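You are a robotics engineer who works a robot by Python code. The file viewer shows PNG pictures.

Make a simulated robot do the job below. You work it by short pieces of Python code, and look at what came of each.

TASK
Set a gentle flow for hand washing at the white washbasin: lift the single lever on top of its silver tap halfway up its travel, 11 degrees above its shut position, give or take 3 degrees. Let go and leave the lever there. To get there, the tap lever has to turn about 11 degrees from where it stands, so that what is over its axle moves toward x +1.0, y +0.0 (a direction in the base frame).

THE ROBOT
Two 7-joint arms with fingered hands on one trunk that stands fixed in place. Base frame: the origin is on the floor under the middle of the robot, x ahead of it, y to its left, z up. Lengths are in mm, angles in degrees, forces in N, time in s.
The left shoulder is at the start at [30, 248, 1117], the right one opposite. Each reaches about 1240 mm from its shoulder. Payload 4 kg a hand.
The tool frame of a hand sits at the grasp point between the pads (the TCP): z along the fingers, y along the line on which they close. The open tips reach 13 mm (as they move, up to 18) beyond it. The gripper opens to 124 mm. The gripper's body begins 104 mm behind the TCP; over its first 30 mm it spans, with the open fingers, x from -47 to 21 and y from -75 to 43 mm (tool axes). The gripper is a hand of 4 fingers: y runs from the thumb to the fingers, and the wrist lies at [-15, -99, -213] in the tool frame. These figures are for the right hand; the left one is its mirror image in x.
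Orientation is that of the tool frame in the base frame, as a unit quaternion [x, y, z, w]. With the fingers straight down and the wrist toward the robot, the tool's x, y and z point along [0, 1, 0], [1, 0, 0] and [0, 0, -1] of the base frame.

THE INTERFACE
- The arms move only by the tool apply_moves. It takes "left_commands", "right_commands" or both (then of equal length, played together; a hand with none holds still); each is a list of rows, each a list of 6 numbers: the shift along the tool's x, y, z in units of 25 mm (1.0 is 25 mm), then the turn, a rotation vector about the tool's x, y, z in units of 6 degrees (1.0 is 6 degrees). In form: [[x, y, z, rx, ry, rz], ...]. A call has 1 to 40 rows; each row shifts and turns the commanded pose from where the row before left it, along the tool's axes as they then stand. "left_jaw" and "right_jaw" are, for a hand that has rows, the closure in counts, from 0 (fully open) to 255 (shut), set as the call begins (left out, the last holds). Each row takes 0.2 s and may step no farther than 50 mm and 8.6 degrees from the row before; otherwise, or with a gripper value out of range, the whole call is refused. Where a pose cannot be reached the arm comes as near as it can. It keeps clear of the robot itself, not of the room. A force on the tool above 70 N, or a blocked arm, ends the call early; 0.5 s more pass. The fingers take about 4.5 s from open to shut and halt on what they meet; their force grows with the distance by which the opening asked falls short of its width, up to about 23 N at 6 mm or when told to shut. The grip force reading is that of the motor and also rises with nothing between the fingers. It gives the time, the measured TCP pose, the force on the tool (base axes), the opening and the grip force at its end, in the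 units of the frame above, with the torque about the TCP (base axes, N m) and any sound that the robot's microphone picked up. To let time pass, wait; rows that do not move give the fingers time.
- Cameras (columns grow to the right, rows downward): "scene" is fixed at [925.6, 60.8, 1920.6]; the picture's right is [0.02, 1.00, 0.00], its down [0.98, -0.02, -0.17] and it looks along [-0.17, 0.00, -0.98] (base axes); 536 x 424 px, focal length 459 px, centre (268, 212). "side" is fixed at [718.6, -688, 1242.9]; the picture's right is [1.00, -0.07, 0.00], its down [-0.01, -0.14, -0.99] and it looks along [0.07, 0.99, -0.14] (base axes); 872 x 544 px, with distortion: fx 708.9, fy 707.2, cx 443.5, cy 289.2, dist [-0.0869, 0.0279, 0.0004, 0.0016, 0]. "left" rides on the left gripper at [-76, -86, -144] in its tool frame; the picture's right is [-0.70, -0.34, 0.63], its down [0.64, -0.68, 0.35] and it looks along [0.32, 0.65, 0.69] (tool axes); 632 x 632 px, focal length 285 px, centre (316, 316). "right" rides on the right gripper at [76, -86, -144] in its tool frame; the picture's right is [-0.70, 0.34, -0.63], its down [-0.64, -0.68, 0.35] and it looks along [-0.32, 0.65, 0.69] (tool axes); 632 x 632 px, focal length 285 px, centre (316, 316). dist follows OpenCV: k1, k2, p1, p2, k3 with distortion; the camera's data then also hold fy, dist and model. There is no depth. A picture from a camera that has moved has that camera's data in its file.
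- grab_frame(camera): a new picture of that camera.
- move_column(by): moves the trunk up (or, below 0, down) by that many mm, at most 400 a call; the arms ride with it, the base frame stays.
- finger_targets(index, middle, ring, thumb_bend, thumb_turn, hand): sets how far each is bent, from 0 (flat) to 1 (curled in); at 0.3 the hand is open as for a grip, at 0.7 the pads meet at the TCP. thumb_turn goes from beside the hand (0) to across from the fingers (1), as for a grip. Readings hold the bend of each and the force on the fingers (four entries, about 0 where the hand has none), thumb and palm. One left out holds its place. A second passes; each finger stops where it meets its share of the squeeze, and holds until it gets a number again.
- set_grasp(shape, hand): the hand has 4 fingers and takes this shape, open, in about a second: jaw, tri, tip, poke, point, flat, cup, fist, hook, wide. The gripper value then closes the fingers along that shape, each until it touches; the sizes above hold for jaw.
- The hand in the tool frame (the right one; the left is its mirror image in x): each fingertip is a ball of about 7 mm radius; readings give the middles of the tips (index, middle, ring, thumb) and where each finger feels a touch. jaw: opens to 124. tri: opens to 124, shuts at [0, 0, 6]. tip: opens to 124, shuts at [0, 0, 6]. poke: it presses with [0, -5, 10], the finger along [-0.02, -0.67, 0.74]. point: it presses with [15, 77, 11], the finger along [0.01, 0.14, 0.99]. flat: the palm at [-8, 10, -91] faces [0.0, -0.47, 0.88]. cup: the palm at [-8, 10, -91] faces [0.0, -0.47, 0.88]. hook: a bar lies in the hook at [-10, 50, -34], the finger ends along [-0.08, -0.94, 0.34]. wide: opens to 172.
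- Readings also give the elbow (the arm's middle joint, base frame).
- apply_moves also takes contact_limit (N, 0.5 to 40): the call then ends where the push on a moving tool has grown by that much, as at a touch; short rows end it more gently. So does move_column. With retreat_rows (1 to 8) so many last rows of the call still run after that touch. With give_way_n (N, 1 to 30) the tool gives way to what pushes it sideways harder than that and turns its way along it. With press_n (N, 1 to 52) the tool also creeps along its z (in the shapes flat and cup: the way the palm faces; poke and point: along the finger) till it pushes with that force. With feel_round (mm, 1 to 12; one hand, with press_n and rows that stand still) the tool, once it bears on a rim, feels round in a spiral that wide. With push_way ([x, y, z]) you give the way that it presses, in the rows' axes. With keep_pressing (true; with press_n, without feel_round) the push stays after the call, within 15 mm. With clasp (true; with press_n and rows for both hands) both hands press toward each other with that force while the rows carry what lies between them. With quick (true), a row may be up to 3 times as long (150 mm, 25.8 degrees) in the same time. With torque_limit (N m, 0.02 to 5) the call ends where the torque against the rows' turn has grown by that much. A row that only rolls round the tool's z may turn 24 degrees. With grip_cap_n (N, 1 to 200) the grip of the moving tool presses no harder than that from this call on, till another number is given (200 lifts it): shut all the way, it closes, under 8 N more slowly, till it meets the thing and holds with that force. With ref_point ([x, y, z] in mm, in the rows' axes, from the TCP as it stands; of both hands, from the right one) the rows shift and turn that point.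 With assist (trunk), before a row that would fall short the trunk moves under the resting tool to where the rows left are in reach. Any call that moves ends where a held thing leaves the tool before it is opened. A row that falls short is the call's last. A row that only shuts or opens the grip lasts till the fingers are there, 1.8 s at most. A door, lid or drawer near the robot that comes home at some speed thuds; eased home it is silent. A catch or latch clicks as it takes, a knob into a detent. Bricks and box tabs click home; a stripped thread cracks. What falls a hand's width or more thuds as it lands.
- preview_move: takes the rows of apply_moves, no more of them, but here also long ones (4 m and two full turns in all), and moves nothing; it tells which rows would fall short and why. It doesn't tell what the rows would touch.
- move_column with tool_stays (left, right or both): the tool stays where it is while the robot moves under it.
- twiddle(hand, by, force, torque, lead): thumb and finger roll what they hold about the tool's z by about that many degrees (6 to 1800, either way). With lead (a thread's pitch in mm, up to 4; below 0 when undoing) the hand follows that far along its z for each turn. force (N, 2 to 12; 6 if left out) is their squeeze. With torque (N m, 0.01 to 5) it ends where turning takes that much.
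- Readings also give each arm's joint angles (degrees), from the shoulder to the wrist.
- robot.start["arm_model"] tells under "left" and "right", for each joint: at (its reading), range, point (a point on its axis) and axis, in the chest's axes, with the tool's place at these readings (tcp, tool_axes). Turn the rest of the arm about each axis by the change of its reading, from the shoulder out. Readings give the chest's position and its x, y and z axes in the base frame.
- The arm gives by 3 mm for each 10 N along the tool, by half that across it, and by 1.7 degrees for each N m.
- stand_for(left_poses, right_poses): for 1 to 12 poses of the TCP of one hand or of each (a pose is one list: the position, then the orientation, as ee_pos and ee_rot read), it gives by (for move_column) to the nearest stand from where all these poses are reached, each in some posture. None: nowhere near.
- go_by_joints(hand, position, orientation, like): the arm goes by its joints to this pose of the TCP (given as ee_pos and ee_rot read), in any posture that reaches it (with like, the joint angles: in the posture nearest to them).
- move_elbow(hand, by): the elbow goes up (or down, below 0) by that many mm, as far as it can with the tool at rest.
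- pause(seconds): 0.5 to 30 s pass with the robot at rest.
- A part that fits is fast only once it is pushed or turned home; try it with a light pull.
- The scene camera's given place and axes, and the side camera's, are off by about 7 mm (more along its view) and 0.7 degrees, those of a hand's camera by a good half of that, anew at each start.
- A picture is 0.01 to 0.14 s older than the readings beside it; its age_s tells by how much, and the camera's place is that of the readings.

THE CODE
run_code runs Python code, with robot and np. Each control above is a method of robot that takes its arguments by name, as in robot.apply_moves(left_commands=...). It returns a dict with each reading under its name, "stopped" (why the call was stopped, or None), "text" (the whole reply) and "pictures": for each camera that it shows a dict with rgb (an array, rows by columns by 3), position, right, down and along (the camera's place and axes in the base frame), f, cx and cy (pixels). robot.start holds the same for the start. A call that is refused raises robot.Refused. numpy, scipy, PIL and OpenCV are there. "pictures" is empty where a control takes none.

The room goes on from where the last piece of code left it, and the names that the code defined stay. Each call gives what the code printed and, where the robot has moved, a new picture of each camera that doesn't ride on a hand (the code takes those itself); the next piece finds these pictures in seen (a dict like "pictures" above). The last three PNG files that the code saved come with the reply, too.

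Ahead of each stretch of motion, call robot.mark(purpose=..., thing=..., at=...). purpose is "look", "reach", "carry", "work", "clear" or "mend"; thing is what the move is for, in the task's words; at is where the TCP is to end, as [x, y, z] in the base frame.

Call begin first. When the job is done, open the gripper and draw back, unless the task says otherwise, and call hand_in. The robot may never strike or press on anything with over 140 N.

Request:
begin()

```text
The code runs in /workdir/runs/start0.
clock: 0.0
left_ee_pos: [764.2, 426.5, 1146.0]
left_ee_rot: [0.706, 0.708, 0.0, -0.001]
left_force: [0.0, 0.5, -0.2]
left_ft_torque: [-0.01, 0.0, 0.02]
left_width: 123.6
left_finger_force: 0.1
left_shape: jaw
left_bend: [0.3, 0.3, 0.3, 0.3, 0.98]
left_finger forces: [0.0, 0.1, 0.1, 0.1, 0.1, 0.1]
left_fingertips: [[-7.8, 68.9, 5.1], [9.3, 68.4, 4.7], [26.1, 70.0, 0.1], [0.2, -69.3, 1.7]]
left_joint angles: [68.9, 36.2, -12.2, 99.4, 42.7, -115.6, 17.1]
left_elbow: [425.9, 550.0, 956.8]
right_ee_pos: [642.3, -202.9, 1202.7]
right_ee_rot: [0.708, 0.706, 0.0, 0.0]
right_force: [0.3, 0.5, 0.1]
right_ft_torque: [-0.01, -0.02, -0.01]
right_width: 123.9
right_finger_force: 0.1
right_shape: jaw
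right_bend: [0.3, 0.3, 0.3, 0.3, 0.98]
right_finger forces: [0.0, 0.1, 0.0, 0.0, 0.1, 0.1]
right_fingertips: [[8.4, 69.1, 5.1], [-8.8, 68.7, 4.8], [-25.5, 70.3, 0.3], [-0.1, -69.3, 1.2]]
right_joint angles: [112.7, 50.7, -72.9, 116.3, -100.8, 96.7, -116.9]
right_elbow: [369.9, -626.0, 1234.3]
trunk travel left (down, up): [-277.0, 201.0]
chest position: [-2.2, 0.9, 1118.6]
chest axes: [[0.9947, -0.0002, -0.1031], [0.0002, 1.0, -0.0003], [0.1031, 0.0002, 0.9947]]
at 0 s; pictures: scene, side
```

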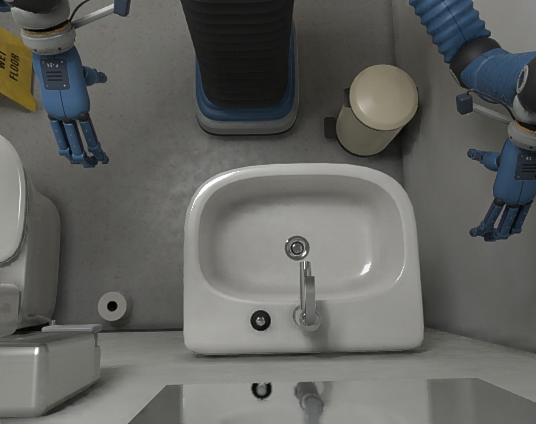

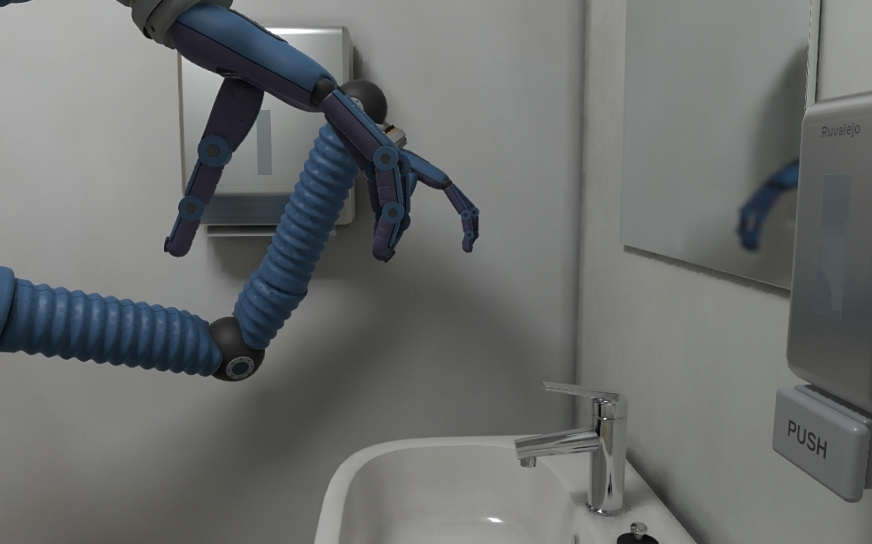

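```python
from PIL import Image
import cv2
print(robot.start.keys())
P=robot.start['pictures']
for k,v in P.items():
    print(k,{a:b for a,b in v.items() if a!='rgb'})
def crop(pic,box,s,name):
    im=Image.fromarray(pic['rgb']).crop(box)
    im=im.resize((im.width*s,im.height*s),Image.BICUBIC); im.save(name)
crop(P['scene'],(270,230,350,350),8,'a.png')
crop(P['side'],(500,360,660,530),6,'b.png')
l=robot.grab_frame(camera='left'); r=robot.grab_frame(camera='right')
print(l.keys())
L=l['pictures']['left'];R=r['pictures']['right']
Image.fromarray(np.hstack([L['rgb'],R['rgb']])).save('c.png')
for v in (L,R): print({a:b for a,b in v.items() if a!='rgb'})
print(robot.start['arm_model'])
```

```text
dict_keys(['stopped', 'text', 'clock', 'left_ee_pos', 'left_ee_rot', 'left_force', 'left_ft_torque', 'left_width', 'left_finger_force', 'left_shape', 'left_bend', 'left_finger forces', 'left_fingertips', 'left_joint angles', 'left_elbow', 'right_ee_pos', 'right_ee_rot', 'right_force', 'right_ft_torque', 'right_width', 'right_finger_force', 'right_shape', 'right_bend', 'right_finger forces', 'right_fingertips', 'right_joint angles', 'right_elbow', 'trunk travel left (down, up)', 'chest position', 'chest axes', 'pictures', 'arm_model'])
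scene {'position': array([ 925.6,   60.8, 1920.6]), 'right': array([0.0222, 0.9998, 0.    ]), 'down': array([ 0.9848, -0.0219, -0.1726]), 'along': array([-0.1725,  0.0038, -0.985 ]), 'f': 458.9, 'cx': 268.0, 'cy': 212.0, 'age_s': 0.107}
right {'position': array([ 556.3, -126.9, 1347.8]), 'right': array([ 0.3376, -0.6956,  0.6342]), 'down': array([-0.6812, -0.6454, -0.3454]), 'along': array([ 0.6496, -0.3154, -0.6917]), 'f': 285.4, 'cx': 316.0, 'cy': 316.0, 'age_s': 0.105}
left {'position': array([ 680.3,  352.3, 1289.4]), 'right': array([-0.3375, -0.6968, -0.6328]), 'down': array([-0.6824,  0.6441, -0.3454]), 'along': array([ 0.6484,  0.3153, -0.6929]), 'f': 285.4, 'cx': 316.0, 'cy': 316.0, 'age_s': 0.1}
side {'position': array([ 718.6, -688. , 1242.9]), 'right': array([ 0.9978, -0.0664,  0.    ]), 'down': array([-0.0095, -0.1435, -0.9896]), 'along': array([ 0.0657,  0.9874, -0.1438]), 'f': 708.9, 'cx': 443.5, 'cy': 289.2, 'fy': 707.2, 'dist': array([-0.0869,  0.0279,  0.0004,  0.0016,  0.    ]), 'model': 'radial', 'age_s': 0.102}
dict_keys(['stopped', 'text', 'taken', 'pictures'])
{'position': array([ 680.3,  352.3, 1289.4]), 'right': array([-0.3375, -0.6968, -0.6328]), 'down': array([-0.6824,  0.6441, -0.3454]), 'along': array([ 0.6484,  0.3153, -0.6929]), 'f': 285.4, 'cx': 316.0, 'cy': 316.0, 'age_s': 0.1}
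{'position': array([ 556.3, -126.9, 1347.8]), 'right': array([ 0.3376, -0.6956,  0.6342]), 'down': array([-0.6812, -0.6454, -0.3454]), 'along': array([ 0.6496, -0.3154, -0.6917]), 'f': 285.4, 'cx': 316.0, 'cy': 316.0, 'age_s': 0.105}
{'left': {'at': [68.94, 36.2, -12.23, 99.41, 42.68, -115.57, 17.09], 'range': [[-66.0, 170.0], [-23.0, 147.0], [-147.0, 147.0], [2.0, 144.0], [-164.0, 164.0], [-115.0, 115.0], [-172.0, 172.0]], 'point': [[33.9, 162.5, 1.6], [33.9, 247.8, 1.6], [151.6, 339.9, -42.9], [443.2, 548.7, -115.2], [524.5, 528.2, 18.6], [633.4, 441.5, 313.9], [671.0, 441.5, 273.7]], 'axis': [[0.0, -1.0, -0.0003], [0.3544, -0.0002, 0.9351], [-0.7546, -0.5907, 0.2858], [0.4647, -0.7885, -0.4029], [-0.3337, 0.2655, -0.9045], [-0.2145, -0.9557, -0.2014], [-0.6841, -0.0002, 0.7294]], 'slides': [False, False, False, False, False, False, False], 'tcp': [754.8, 426.6, 112.5], 'tool_axes': [[0.0001, 1.0, 0.0004], [0.9942, -0.0001, 0.1074], [0.1074, 0.0004, -0.9942]]}, 'right': {'at': [112.73, 50.65, -72.92, 116.3, -100.81, 96.66, -116.87], 'range': [[-66.0, 170.0], [-23.0, 147.0], [-147.0, 147.0], [2.0, 144.0], [-164.0, 164.0], [-115.0, 115.0], [-172.0, 172.0]], 'point': [[33.9, -163.0, 1.5], [33.9, -248.4, 1.5], [124.9, -369.0, 40.2], [358.0, -628.4, 150.8], [424.4, -507.8, 228.2], [505.4, -218.7, 356.2], [543.1, -218.7, 316.0]], 'axis': [[0.0, -1.0, -0.0003], [0.3912, 0.0002, -0.9203], [0.5835, -0.7734, 0.2478], [-0.583, -0.1865, 0.7908], [0.2483, 0.8859, 0.3919], [-0.6505, 0.4522, -0.6102], [0.6842, 0.0, -0.7293]], 'slides': [False, False, False, False, False, False, False], 'tcp': [626.9, -203.7, 154.8], 'tool_axes': [[0.0002, 1.0, 0.0002], [0.9942, -0.0003, 0.1075], [0.1075, 0.0002, -0.9942]]}}
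at 0 s; pictures: a.png, b.png, c.png
```

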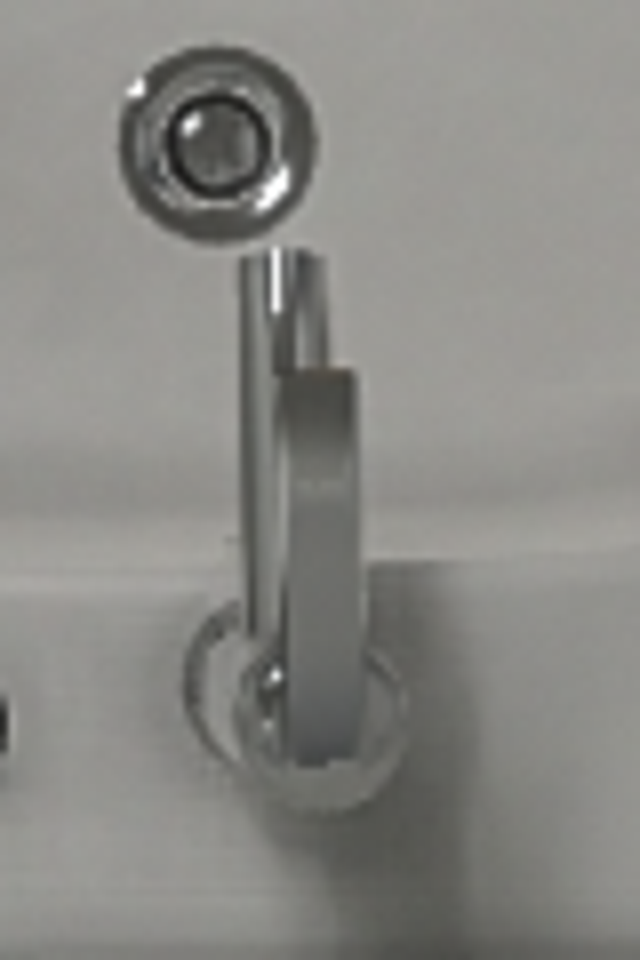

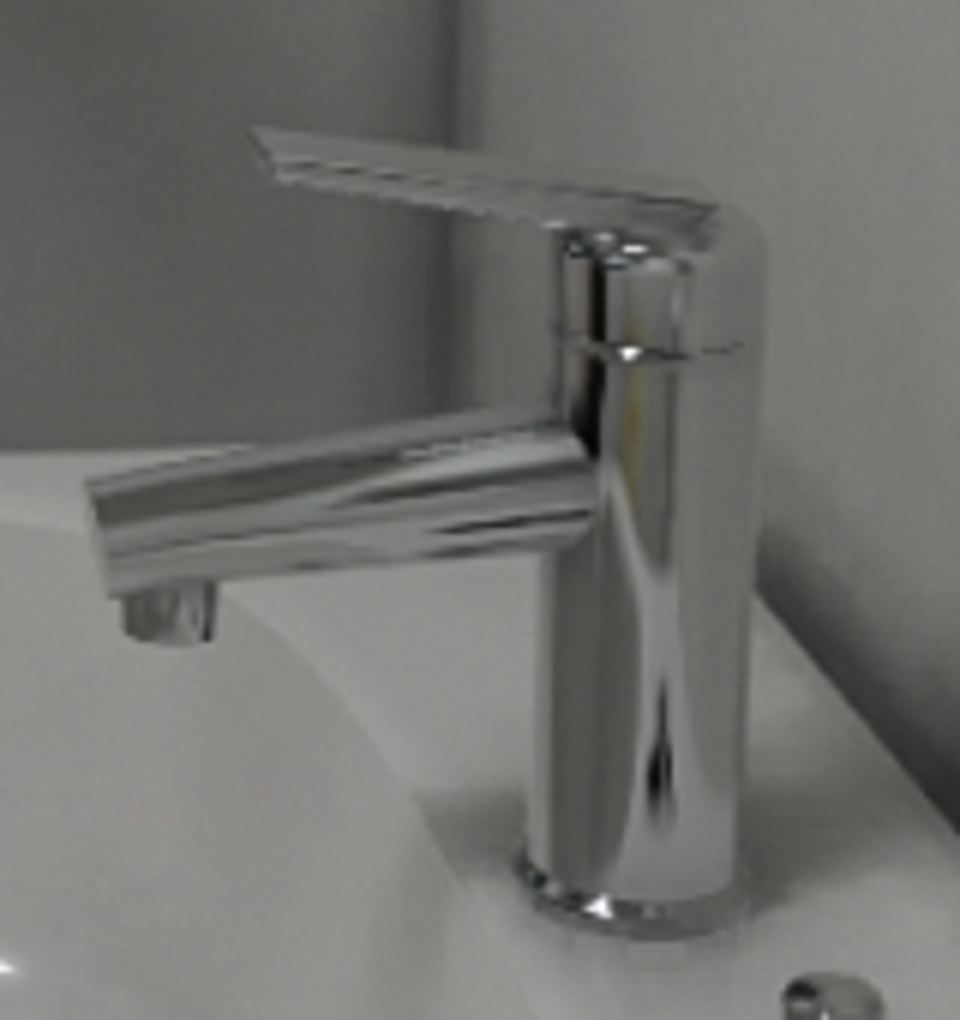

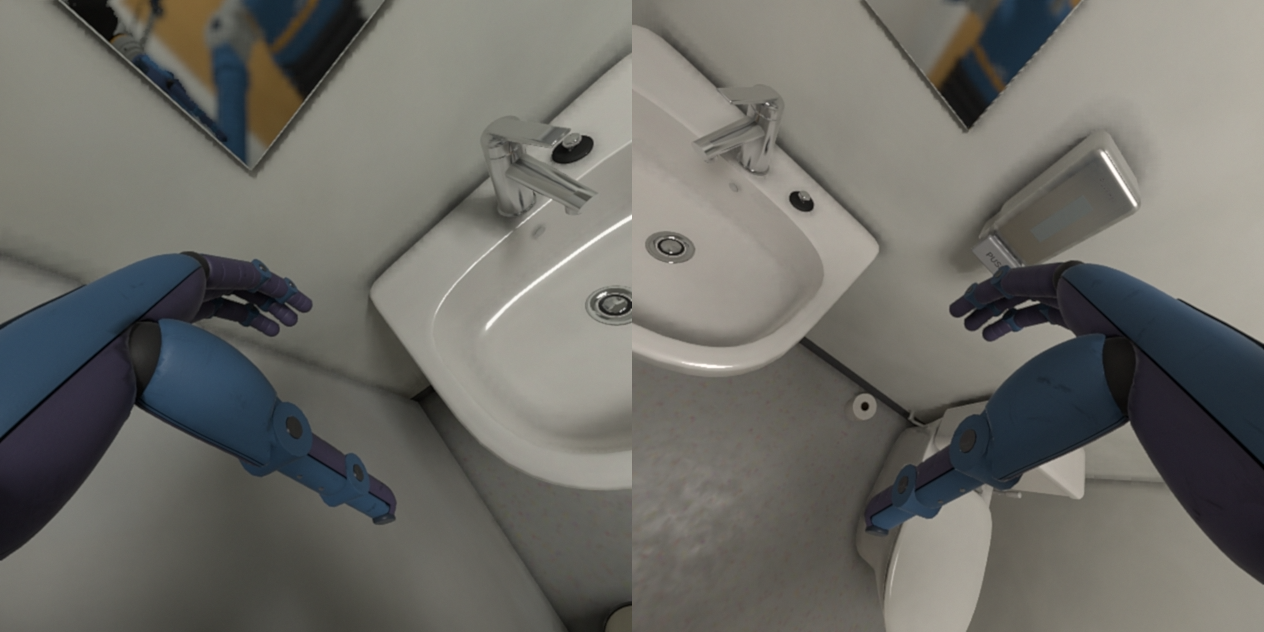

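```python
P0={k:v for k,v in P.items()}
P0['left']=L;P0['right']=R
crop(L,(470,100,610,230),8,'a.png')
crop(R,(50,70,170,190),8,'b.png')
crop(P['side'],(530,370,640,430),10,'c.png')
```

```text
at 0 s; pictures: a.png, b.png, c.png
```

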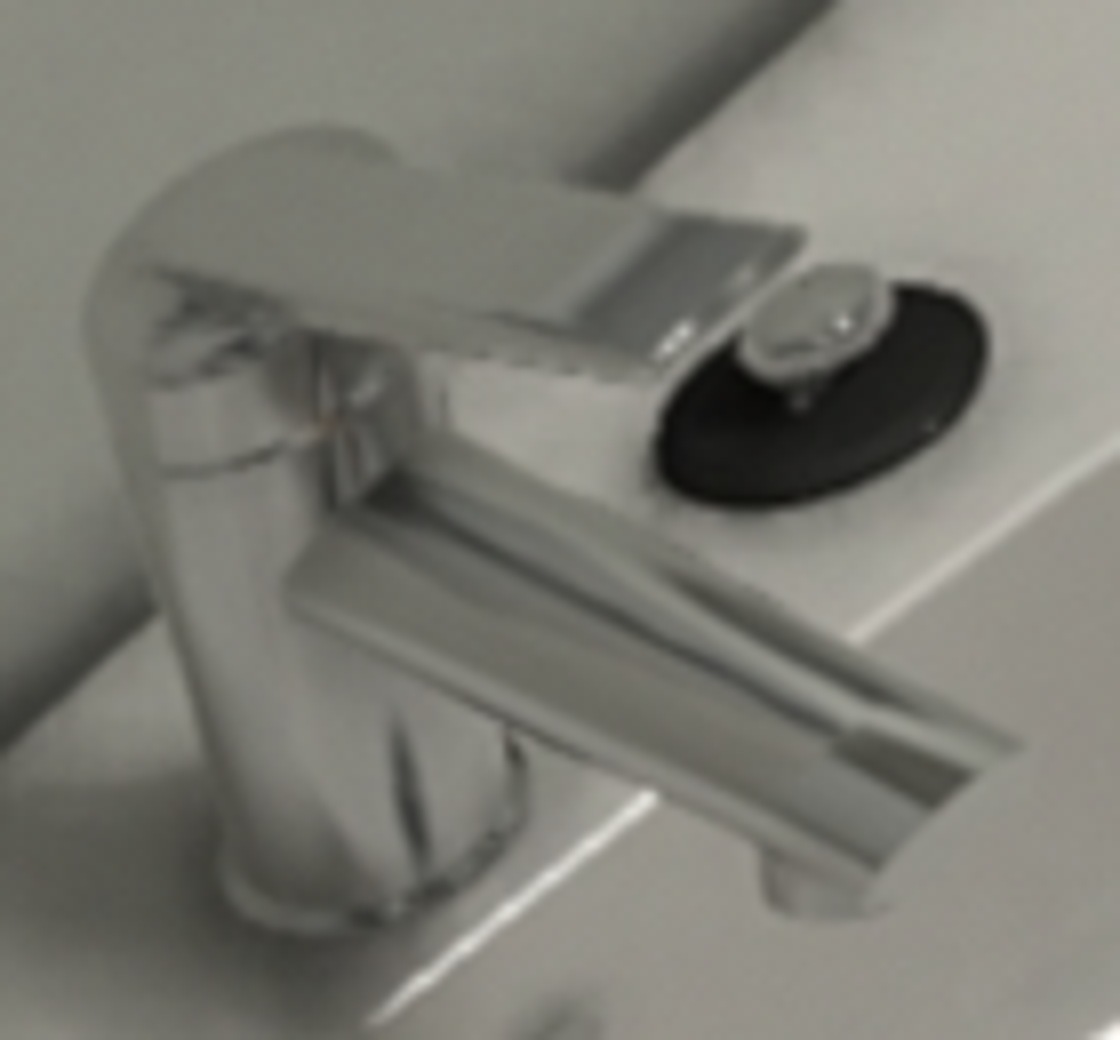

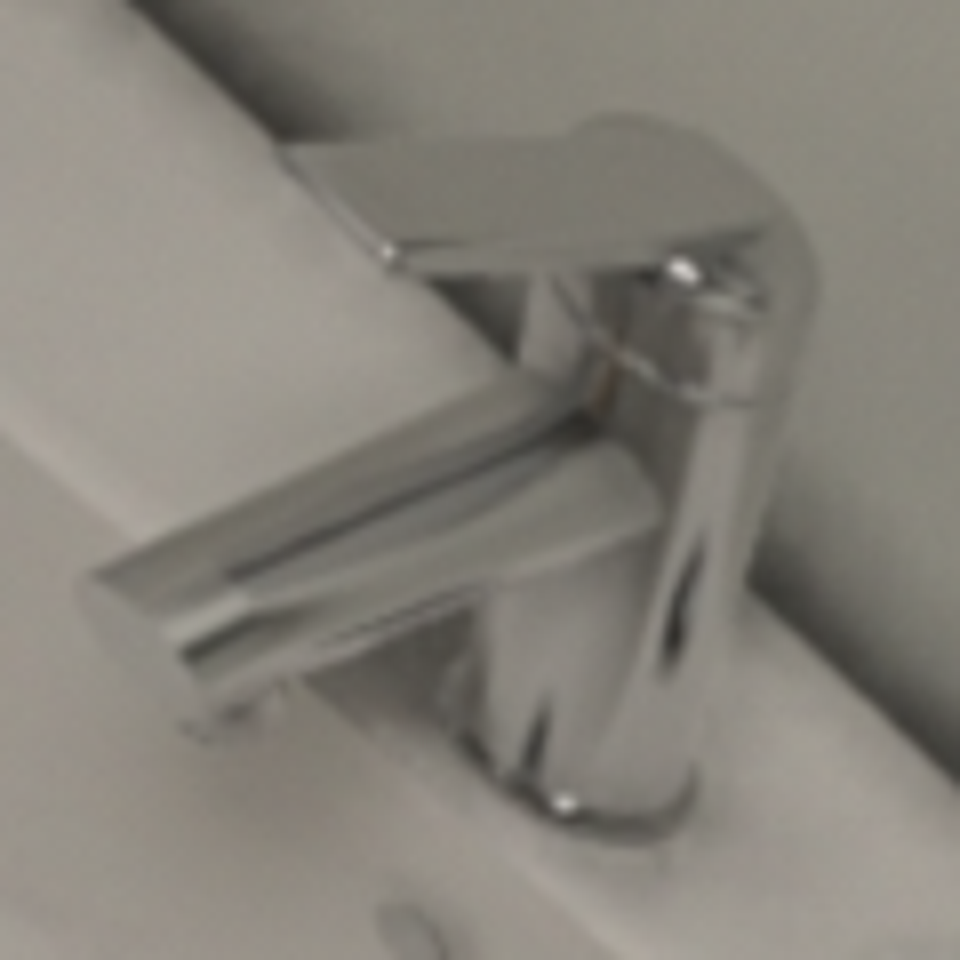

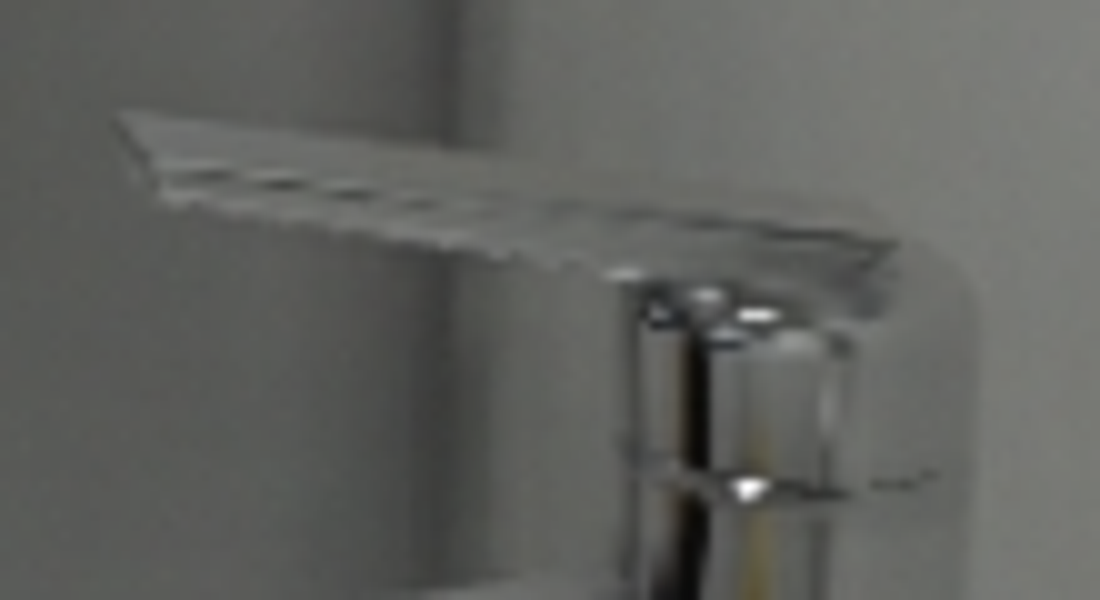

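```python
from scipy.spatial.transform import Rotation as Rot
def ray(pic,u,v):
    x=(u-pic['cx'])/pic['f']; y=(v-pic['cy'])/pic.get('fy',pic['f'])
    if 'dist' in pic:
        p=cv2.undistortPoints(np.array([[[x,y]]],float),np.eye(3),np.array(pic['dist'],float))[0,0]; x,y=p
    d=x*pic['right']+y*pic['down']+pic['along']; return np.array(pic['position'],float),d/np.linalg.norm(d)
def proj(pic,X):
    X=np.atleast_2d(X)-pic['position']
    c=np.stack([X@pic['right'],X@pic['down'],X@pic['along']],1)
    x=c[:,0]/c[:,2];y=c[:,1]/c[:,2]
    if 'dist' in pic:
        k1,k2,p1,p2,k3=pic['dist'];r2=x*x+y*y;f=1+k1*r2+k2*r2**2+k3*r2**3
        x,y=x*f+2*p1*x*y+p2*(r2+2*x*x),y*f+p1*(r2+2*y*y)+2*p2*x*y
    return np.stack([x*pic['f']+pic['cx'],y*pic.get('fy',pic['f'])+pic['cy']],1)
def tri(obs):
    A=np.zeros((3,3));b=np.zeros(3)
    for pic,u,v in obs:
        o,d=ray(pic,u,v);M=np.eye(3)-np.outer(d,d);A+=M;b+=M@o
    X=np.linalg.solve(A,b)
    return X.round(1),[ (proj(pic,X)[0]-[u,v]).round(1) for pic,u,v in obs]
S,D=P0['scene'],P0['side']
obs={
'A':[(D,541.7,381.2),(L,551.9,145.6),(R,84.75,88.5),(S,314.6,276.25)],
'B':[(D,546,387.5),(L,571,129),(R,98.5,101.3),(S,306,276.3)],
'backB':[(D,619.5,394.5),(R,50+775/8,70+220/8),(S,306.2,325.2)],
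'backA':[(L,470+145/8,100+265/8),(S,315.2,325)],
'plug':[(D,639,526),(L,470+815/8,100+322/8),(R,804-632,196.5),(S,261,321)],
'drain':[(L,613,305),(R,670-632,247),(S,297.2,248.2)],
'aer':[(D,528,465),(L,470+820/8,100+890/8),(R,50+235/8,70+715/8)],
}
for k,o in obs.items(): print(k,*tri(o))
for k in 'AB': print(k,tri(obs[k][1:3]), tri([obs[k][0],obs[k][3]]))
```

```text
A [899.6 160.1 999.8] [array([1.3, 1.5]), array([ 9.9, -4.9]), array([-1.5, -1. ]), array([3.1, 1.8])]
B [900.3 141.3 998.5] [array([0.6, 0.4]), array([ 9. , -3.7]), array([-1.5, -0.4]), array([2.2, 2.3])]
backB [990.5 135.8 989.4] [array([-0.1,  0.1]), array([0.9, 0.5]), array([ 0.5, -0.3])]
backA [995.9 159.2 979.4] [array([ 6.4, -2.3]), array([2.9, 2.1])]
plug [993.7  50.4 854.1] [array([0.8, 2.9]), array([ 9., -4.]), array([-0.7, -1.6]), array([3.1, 2. ])]
drain [817.6 150.1 689.2] [array([9.8, 0.2]), array([1. , 0.4]), array([3.2, 2.6])]
aer [887.4 155.1 889.7] [array([4.1, 2.6]), array([ 5.5, -1.7]), array([-4.9, -4. ])]
A (array([907. , 163.7, 993.7]), [array([0.3, 0.5]), array([ 0.4, -0.3])]) (array([ 896.4,  153.7, 1003.6]), [array([-0.2, -0. ]), array([-0. ,  0.1])])
B (array([906.8, 143.9, 994.1]), [array([0.3, 0.5]), array([ 0.3, -0.2])]) (array([ 897.1,  136.6, 1000.5]), [array([-1.1, -0.1]), array([-0.1,  0.7])])
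at 0 s; pictures: none, as the robot has not moved
```

```python
st=robot.start
def tips(r,h):
    Rm=Rot.from_quat(r[h+'_ee_rot']).as_matrix()
    return np.array(r[h+'_ee_pos'])+np.array(r[h+'_fingertips'])@Rm.T
from PIL import ImageDraw
def ov(pic,box,s,pts=(),rad=None,gain=1.0):
    im=Image.fromarray(np.clip(pic['rgb']*gain,0,255).astype('uint8')).crop(box); im=im.resize((im.width*s,im.height*s),Image.BICUBIC)
    d=ImageDraw.Draw(im)
    for X in pts:
        u,v=proj(pic,X)[0]; r=3 if rad is None else rad*pic['f']/((X-pic['position'])@pic['along'])*s
        u=(u-box[0])*s;v=(v-box[1])*s
        d.ellipse([u-r,v-r,u+r,v+r],outline=(255,255,0))
    return im
def cat(ims,name):
    W=sum(i.width for i in ims);H=max(i.height for i in ims);o=Image.new('RGB',(W,H));x=0
    for i in ims:o.paste(i,(x,0));x+=i.width
    o.save(name)
TR,TL=tips(st,'right'),tips(st,'left')
T=np.vstack([TR,TL])
print(proj(D,T).round(1),proj(S,T).round(1),proj(L,TL).round(1),proj(R,TR).round(1))
cat([ov(D,(150,210,210,280),8,T,7,1.5),ov(D,(360,210,420,280),8,T,7,1.5),ov(D,(440,210,500,280),8,T,7,1.5)],'a.png')
cat([ov(L,(240,270,330,350),8,TL,7,1.5),ov(L,(340,470,420,550),8,TL,7,1.5)],'b.png')
cat([ov(R,(302,270,392,350),8,TR,7,1.5),ov(R,(212,470,292,550),8,TR,7,1.5)],'c.png')
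```

```text
[[386.2 252.1]
 [385.2 254. ]
 [387.1 249.5]
 [182.5 249.2]
 [469.4 251.9]
 [468.  250.6]
 [467.9 246.9]
 [381.4 249.7]] [[108.4 162.6]
 [ 97.8 162.5]
 [ 86.4 162.9]
 [105.9  82.2]
 [476.  232.8]
 [486.  232.3]
 [497.3 232.6]
 [473.3 154.3]] [[311.  303.1]
 [296.  317.5]
 [277.6 327.6]
 [391.2 504.2]] [[321.4 303.3]
 [336.1 317.6]
 [354.1 327.5]
 [243.9 501. ]]
at 0 s; pictures: a.png, b.png, c.png
```

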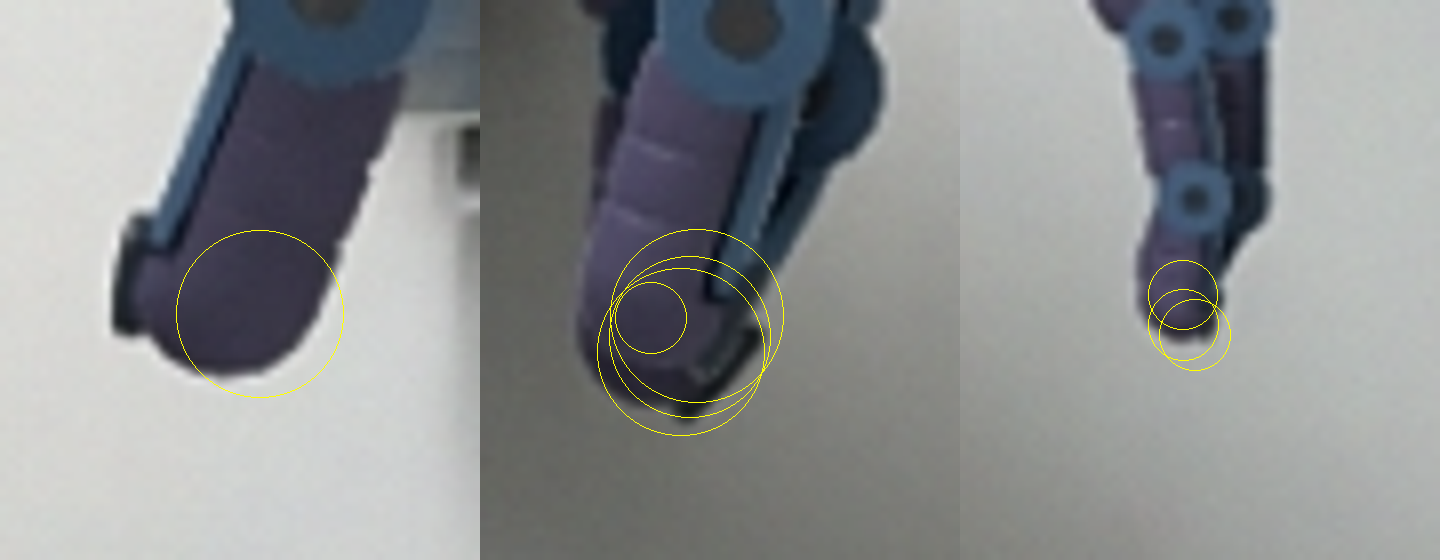

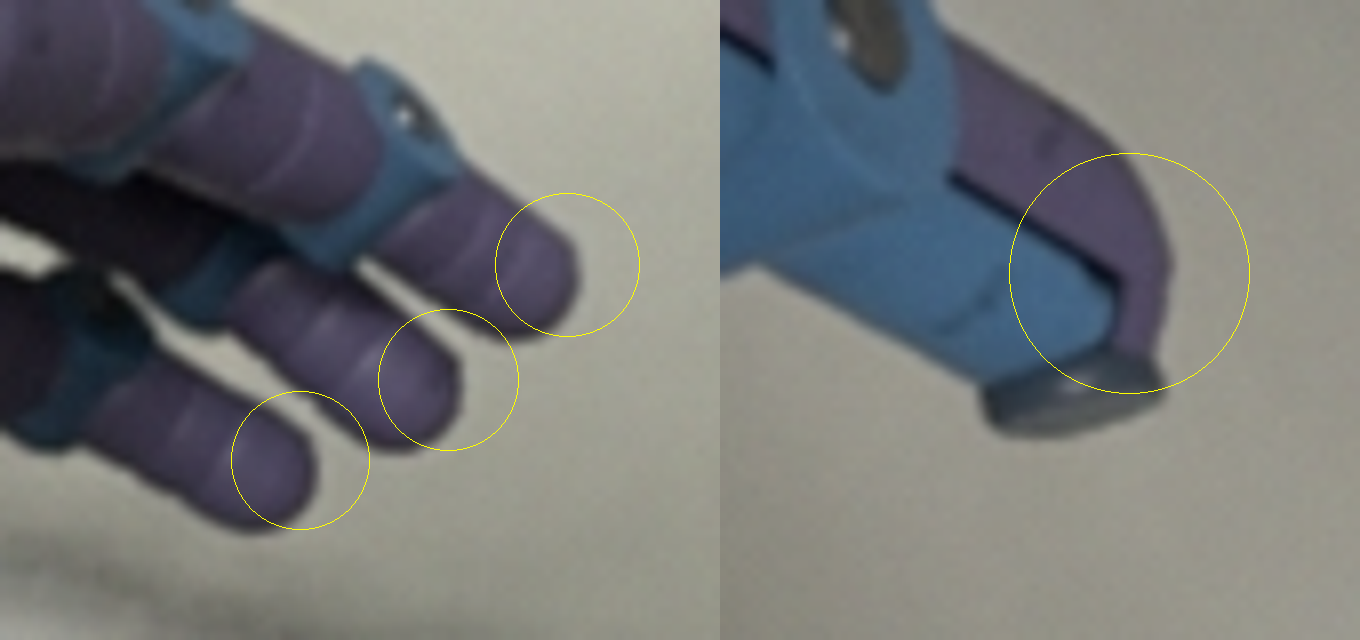

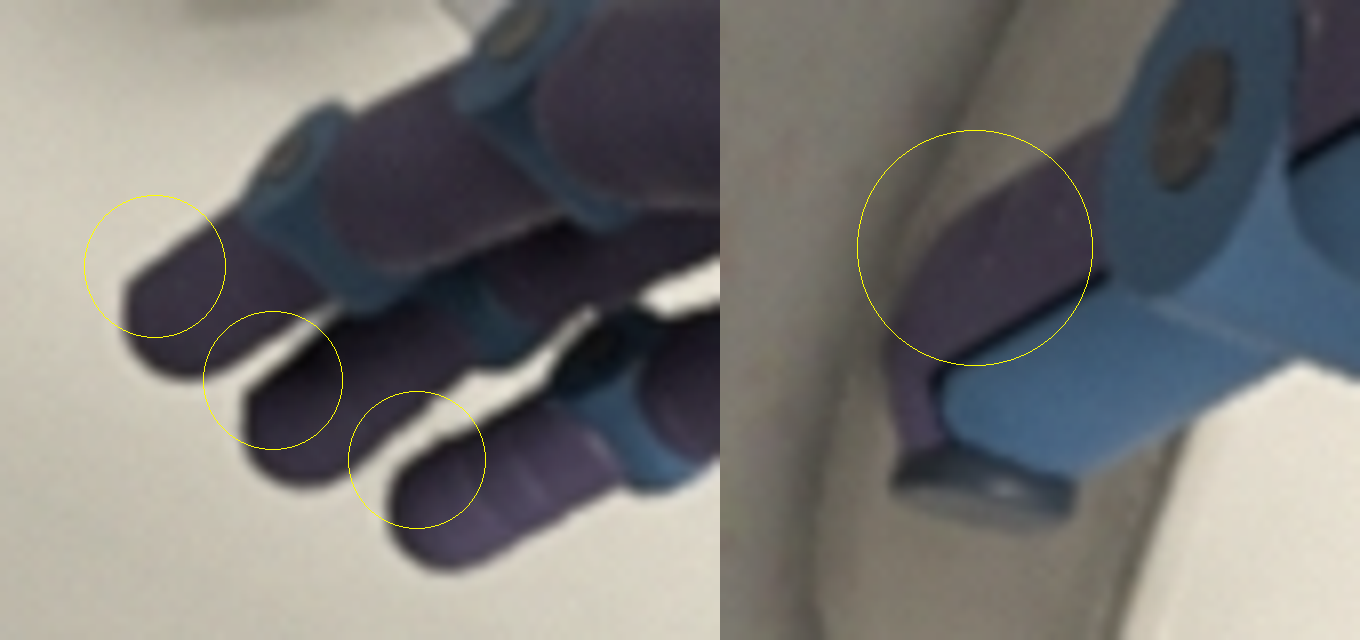

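```python
cat([ov(S,(70,60,125,180),8,T,7,1.5),ov(S,(460,135,515,255),8,T,7,1.5)],'a.png')
cat([ov(S,(240,230,320,340),6),ov(R,(10,180,200,280),5)],'b.png')
cat([ov(L,(572,275,632,335),8),ov(D,(610,500,670,544),8)],'c.png')
```

```text
at 0 s; pictures: a.png, b.png, c.png
```

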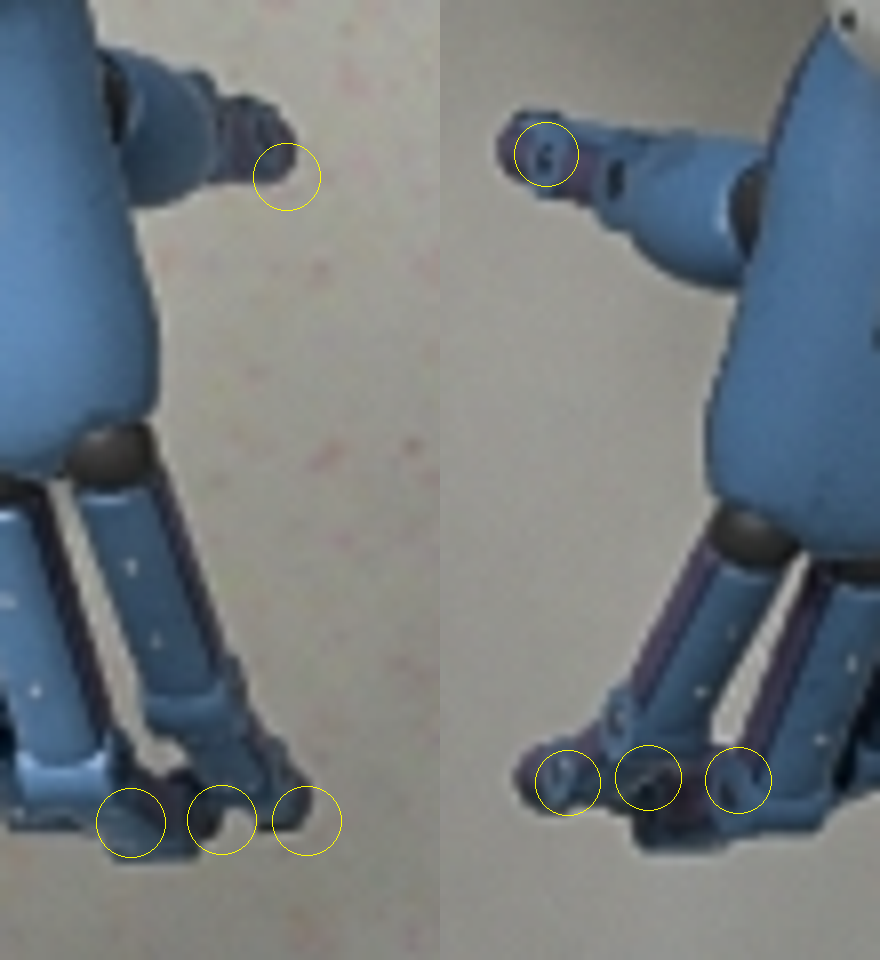

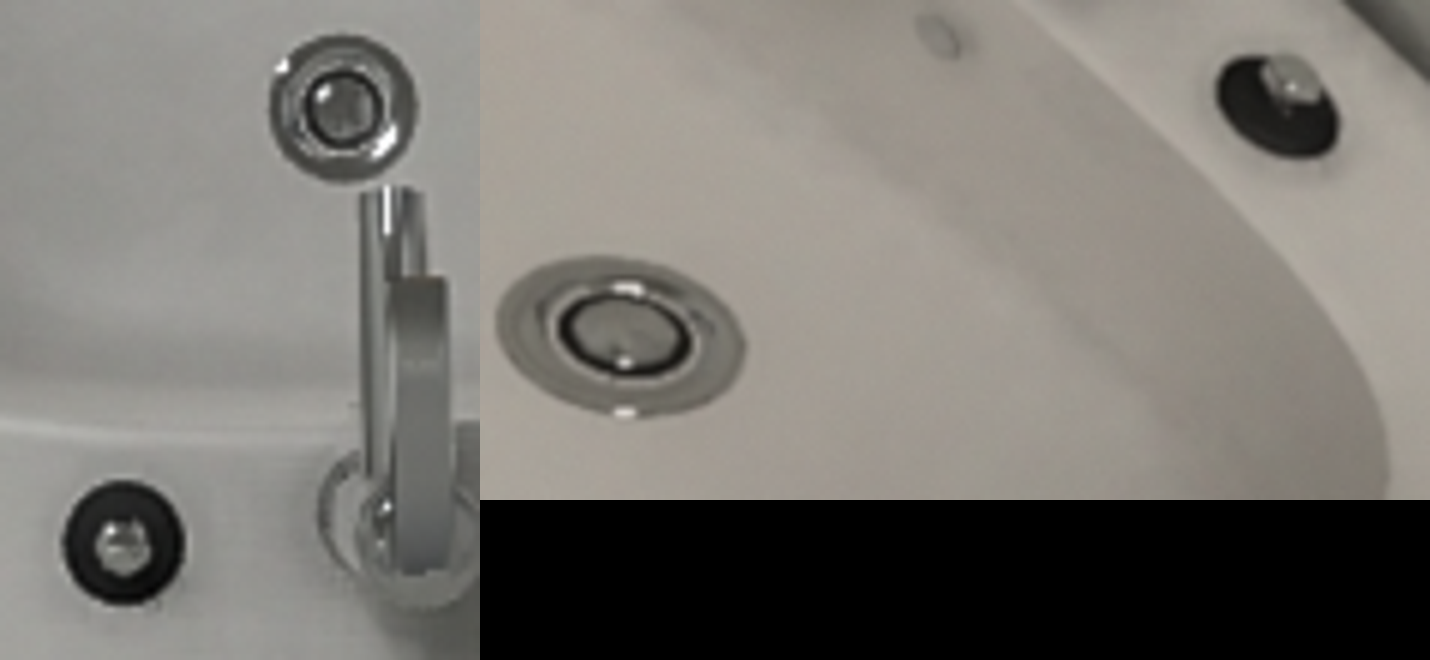

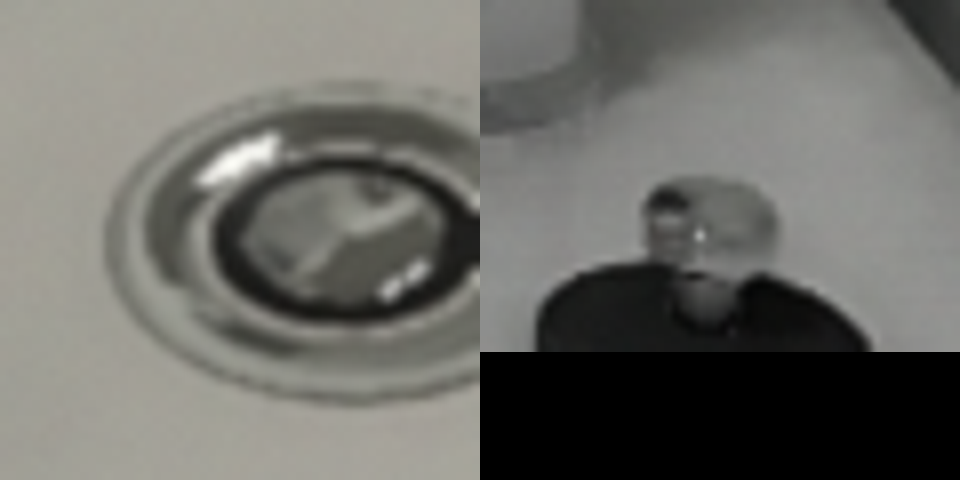

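```python
from scipy.optimize import least_squares
for k,v in P0.items(): v['name']=k
names=['scene','side','left','right']
def corr(pic,c):
    M=np.stack([pic['right'],pic['down'],pic['along']],1)
    M2=M@Rot.from_rotvec(np.radians(c[3:])).as_matrix()
    q=dict(pic);q['position']=pic['position']+M@c[:3];q['right'],q['down'],q['along']=M2.T
    return q
known=[(D,TR[3],178.5,246.6,.8),(D,TR[1],381.3,251,1.2),(D,TL[0],467.5,248,.8),
(L,TL[0],304.1,304.3,.8),(L,TL[1],289.5,318.5,.8),(L,TL[2],271.5,328.5,.8),(L,TL[3],380,503,2.5),
(R,TR[0],325.4,309.6,.8),(R,TR[1],340.2,323.1,.8),(R,TR[2],358.4,333.5,.8),(R,TR[3],249.5,511.5,2.5),
(S,TR[3],70+262/8,60+151/8,.6),(S,TR[0],70+278/8,60+798/8,.6),(S,TL[3],460+90/8,135+150/8,.6),(S,TL[0],460+107/8,135+777/8,.6)]
feat={'A':obs['A'],'B':obs['B'],'backB':obs['backB'],
'plug':[(D,610+230/8,500+227/8),(L,470+815/8,100+322/8),(R,10+811/5,180+79/5),(S,240+123/6,230+546/6)],
'drain':[(L,572+345/8,275+238/8),(R,10+145/5,180+333/5),(S,240+343/6,230+109/6)]}
def BA():
    keys=list(feat)
    x0=np.concatenate([np.zeros(24)]+[tri(feat[k])[0] for k in keys])
    sig=np.array([[5,5,8,.5,.5,.5]]*2+[[3,3,4,.3,.3,.3]]*2).ravel()
    def f(x):
        C=dict(zip(names,x[:24].reshape(4,6)));r=list(x[:24]/sig)
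        for pic,X,u,v,s in known: r+=list((proj(corr(pic,C[pic['name']]),X)[0]-[u,v])/s)
        for k,X in zip(keys,x[24:].reshape(-1,3)):
            for pic,u,v in feat[k]: r+=list((proj(corr(pic,C[pic['name']]),X)[0]-[u,v])/.7)
        return np.array(r)
    s=least_squares(f,x0)
    C=dict(zip(names,s.x[:24].reshape(4,6)));X=dict(zip(keys,s.x[24:].reshape(-1,3)))
    sd=np.sqrt(np.diag(np.linalg.inv(s.jac.T@s.jac)))
    print({k:v.round(2) for k,v in C.items()});print({k:v.round(1) for k,v in X.items()});print(s.fun[24:].round(1),sd[24:30].round(1))
    return C,X
C,X=BA()
cc=lambda p:corr(p,C[p['name']])
def onplane(pic,u,v,ax,val):
    o,d=ray(cc(pic),u,v);return (o+d*(val-o[ax])/d[ax]).round(1)
ym=(X['A'][1]+X['B'][1])/2
for n,(u,v) in dict(seamL=(592,415.5),seamR=(627.3,416),spoutTop=(514,440.5),spoutBot=(518,459.5),spoutRoot=(592,427),base=(605.5,509)).items(): print(n,onplane(D,u,v,1,ym))
for n,(u,v) in dict(tipbot=(546.3,390.5),rootbot=(591,398)).items(): print(n,onplane(D,u,v,1,X['B'][1]))
print('rim',onplane(S,300,163,2,835),onplane(S,300,353,2,835))
```

```text
{'scene': array([-0.26, -2.78,  2.33, -0.43,  0.36, -0.29]), 'side': array([ 1.44, -0.52,  2.63, -0.28,  0.05,  0.06]), 'left': array([ 3.64, -0.77, -1.62, -0.  ,  0.41,  0.09]), 'right': array([-3.56, -4.91,  2.01, -0.13,  0.1 , -0.34])}
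{'A': array([900.1, 160.8, 997.3]), 'B': array([900.5, 141.3, 996.7]), 'backB': array([994.4, 142. , 983.5]), 'plug': array([994.6,  51.1, 850.8]), 'drain': array([817.5, 150.1, 692. ])}
[-0.3 -0.   0.6  0.2  0.6  0.8  0.2 -0.1  0.1 -0.1 -0.3 -0.   0.3  0.
  0.1 -0.9 -0.   0.1 -0.2 -0.3 -0.3  0.6 -0.2 -0.5  0.4 -0.  -0.2 -0.5
 -0.4 -0.1  0.1  0.4  0.2 -0.3 -0.4 -0.1  0.4  0.4 -1.  -1.5 -0.6  0.5
  0.2  1.1 -1.3  0.9  0.1  0.3  0.4 -0.3  0.2 -0.5  0.2  0.1  0.4 -0.1
 -0.1 -0.   0.8  0.2  0.2  0.   0.   0.   0.5  0.4] [0.9 0.8 1.2 0.9 0.9 1.2]
seamL [963.1 151.  954.4]
seamR [1008.7  151.   952.4]
spoutTop [864.6 151.  924.4]
spoutBot [870.2 151.  899. ]
spoutRoot [963.6 151.  939.2]
base [985.8 151.  827.1]
tipbot [901.9 141.3 991.5]
rootbot [958.1 141.3 980.4]
rim [621.3 151.7 835. ] [1068.1  138.4  835. ]
at 0 s; pictures: none, as the robot has not moved
```

```python
from scipy.spatial.transform import Slerp
def ori(pitch,yaw):
    t=np.radians(pitch)
    z=np.array([np.cos(t),0,-np.sin(t)]);x=np.array([0,1.,0]);y=np.cross(z,x)
    return Rot.from_euler('z',yaw,degrees=True)*Rot.from_matrix(np.stack([x,y,z],1))
def rows_of(p,Rr,poses):
    out=[]
    for q,Q in poses:
        out.append(list(Rr.inv().apply(q-p)/25)+list((Rr.inv()*Q).as_rotvec(degrees=True)/6));p,Rr=q,Q
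    return [[float(a) for a in r] for r in out]
def pose(r): return np.array(r['right_ee_pos'],float),Rot.from_quat(r['right_ee_rot'])
Rg=ori(22,15)
th=np.array([0,-35,8.])
p0,R0=pose(st)
ppre=np.array([872,146,985.])-Rg.apply(th)
pin=np.array([915,151,973.])-Rg.apply(th)
pup=np.array([921,151,995.])-Rg.apply(th)
ctrl=ppre-np.array([130,60,-40])
n=20;sl=Slerp([0,1],Rot.concatenate([R0,Rg]))
poses=[]
for i in range(1,n+1):
    t=i/n;s=t*t*(3-2*t)
    poses.append(((1-s)**2*p0+2*s*(1-s)*ctrl+s*s*ppre,sl(s)))
rows=rows_of(p0,R0,poses)
print(ppre,pin,max(np.linalg.norm(r[:3]) for r in rows)*25,max(np.linalg.norm(r[3:]) for r in rows)*6)
print(robot.preview_move(right_commands=rows_of(p0,R0,poses+[(pin,Rg),(pup,Rg)]))['text'])
```

```text
[ 877.49974977  147.47365351 1020.44828766] [ 920.49974977  152.47365351 1008.44828766] 37.726491928111486 5.192957247885285
right hand would fall short: row 15, 16, 17, 19, 21 (row 15: joint 3, 5 at its end (1 is at the shoulder); short by 21.0 mm and 5.0 degrees; another posture of the arm reaches the last pose; with assist the robot looks for a place from which the rows are in reach)
right fingertips at the last pose, as now bent (base frame): [[952.0, 169.0, 1094.0], [956.0, 152.0, 1094.0], [956.0, 135.0, 1097.0], [900.0, 146.0, 967.0]]
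at 0 s; pictures: scene, side
```

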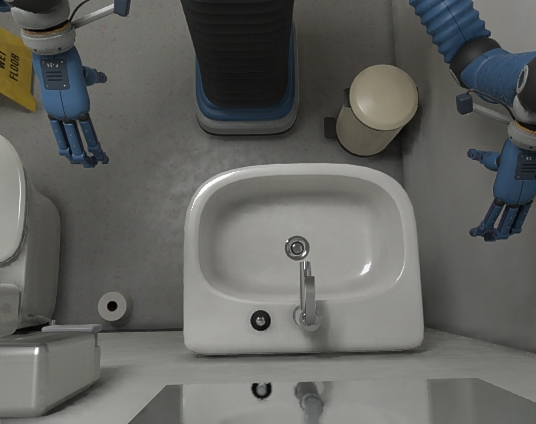

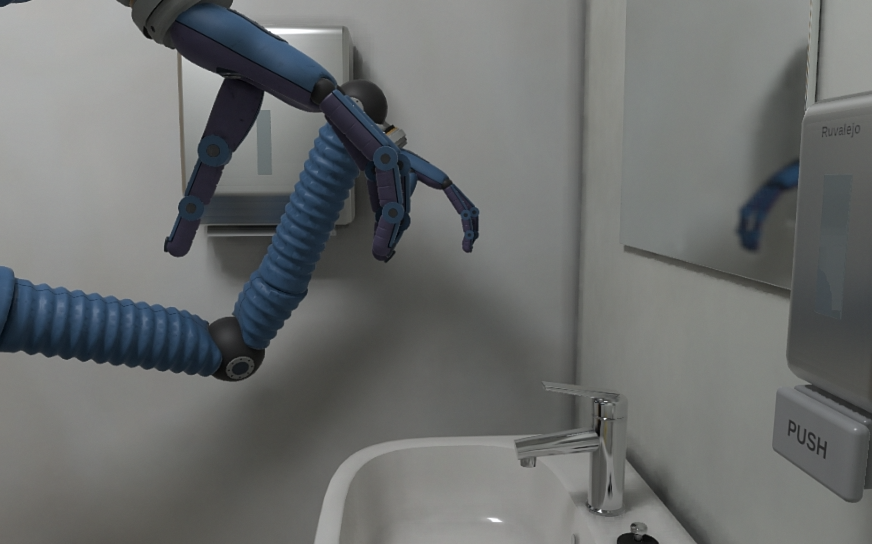

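```python
AM=st['arm_model'];CP=np.array(st['chest position']);CA=np.array(st['chest axes']).T
def fk(h,q):
    m=AM[h];Rm=np.eye(3);t=np.zeros(3);pts=[]
    for i in range(7):
        a=np.array(m['axis'][i]);p=np.array(m['point'][i]);pts.append(CP+CA@(Rm@p+t))
        Ri=Rot.from_rotvec(a/np.linalg.norm(a)*np.radians(q[i]-m['at'][i])).as_matrix()
        t=Rm@(p-Ri@p)+t;Rm=Rm@Ri
    return CP+CA@(Rm@np.array(m['tcp'])+t),CA@Rm@np.array(m['tool_axes']).T,np.array(pts)
print(fk('right',st['right_joint angles'])[:2])
def ik(h,p,Rr,q0,w=0.02,qref=None):
    lo,hi=np.array(AM[h]['range']).T;q0=np.clip(q0,lo+1,hi-1);qref=q0 if qref is None else np.array(qref)
    def f(q):
        a,b,_=fk(h,q)
        return np.concatenate([a-p,5*(Rr.inv()*Rot.from_matrix(b)).as_rotvec(degrees=True),w*(q-qref)])
    s=least_squares(f,q0,bounds=(lo,hi),max_nfev=60);return s.x,np.linalg.norm(s.fun[:6])
rng=np.random.default_rng(0)
for h,yaws in (('right',(0,15,45,70)),('left',(0,-20,-45))):
    q0=np.array(st[h+'_joint angles'])
    for yaw in yaws:
        Q=ori(22,yaw);p=np.array([915,151,975.])-Q.apply(th)
        for seed in (q0,q0*[1,1,1,1,0,1,0],q0*[1,1,1,1,0,-1,0]):
            q,e=ik(h,p,Q,seed,qref=q0)
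            print(h,yaw,q.round(0),round(e,1),fk(h,q)[2][3].round(0),round(np.linalg.norm(q-q0)))
```

```text
(array([ 637.25199349, -203.55476018, 1207.81611585]), array([[ 1.08486132e-03,  1.00001632e+00,  3.70380333e-03],
       [ 9.99999458e-01, -1.14155399e-03, -3.17128161e-04],
       [-4.16304096e-04,  3.70426375e-03, -1.00001692e+00]]))
right 0 [ 125.  -10. -145.   89. -164.   82.  -35.] 0.0 [ 490. -141. 1340.] 144
right 0 [ 39. -23. -20.  89. -59. -31.  39.] 0.0 [318. -33. 738.] 238
right 0 [ 51.  -3. -43.  89. -52. -51.  61.] 0.4 [ 417. -192.  770.] 254
right 15 [ 129.  -10. -147.   91. -164.   73.  -30.] 53.5 [ 472. -137. 1373.] 149
right 15 [ 38. -23. -14.  92. -15. -23.   0.] 0.0 [313. -36. 732.] 225
right 15 [ 49.   0. -39.  92. -36. -36.  53.] 0.0 [ 411. -228.  760.] 243
right 45 [  58.   14.  -47.   87. -160.   10. -153.] 0.0 [ 453. -347.  827.] 135
right 45 [ 57.  13. -44.  87.  29. -11.  15.] 0.0 [ 448. -335.  815.] 228
right 45 [ 57.  13. -44.  87.  29. -11.  15.] 0.0 [ 448. -335.  815.] 228
right 70 [  87.   23.  -89.   73. -141.  -28. -134.] 0.0 [ 519. -416. 1043.] 145
right 70 [ 83.  23. -82.  73.  27.  25.  53.] 0.0 [ 515. -414. 1013.] 232
right 70 [ 83.  23. -82.  73.  27.  25.  53.] 0.0 [ 515. -414. 1013.] 232
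left 0 [ 37.   6. -15. 105. -22. -34.  29.] 0.0 [335. 293. 695.] 114
left 0 [ 38.   7. -16. 105. -23. -34.  31.] 0.0 [337. 306. 698.] 114
left 0 [ 37.   6. -15. 105. -22. -34.  29.] 0.0 [335. 293. 695.] 114
left -20 [ 39.  14. -13. 103.  23. -26.   2.] 0.0 [338. 367. 712.] 101
left -20 [ 39.  14. -13. 103.  23. -26.   2.] 0.0 [338. 367. 712.] 101
left -20 [ 39.  14. -13. 103.  23. -26.   2.] 0.0 [338. 367. 712.] 101
left -45 [ 42.  11.  -3.  92.  81. -43. -49.] 0.1 [366. 343. 728.] 112
left -45 [ 43.   0.   8.  92.  74. -54. -52.] 0.0 [374. 258. 723.] 110
left -45 [ 66.  46. -60.  92.  34.   9.  37.] 0.0 [374. 602. 944.] 136
at 0 s; pictures: none, as the robot has not moved
```

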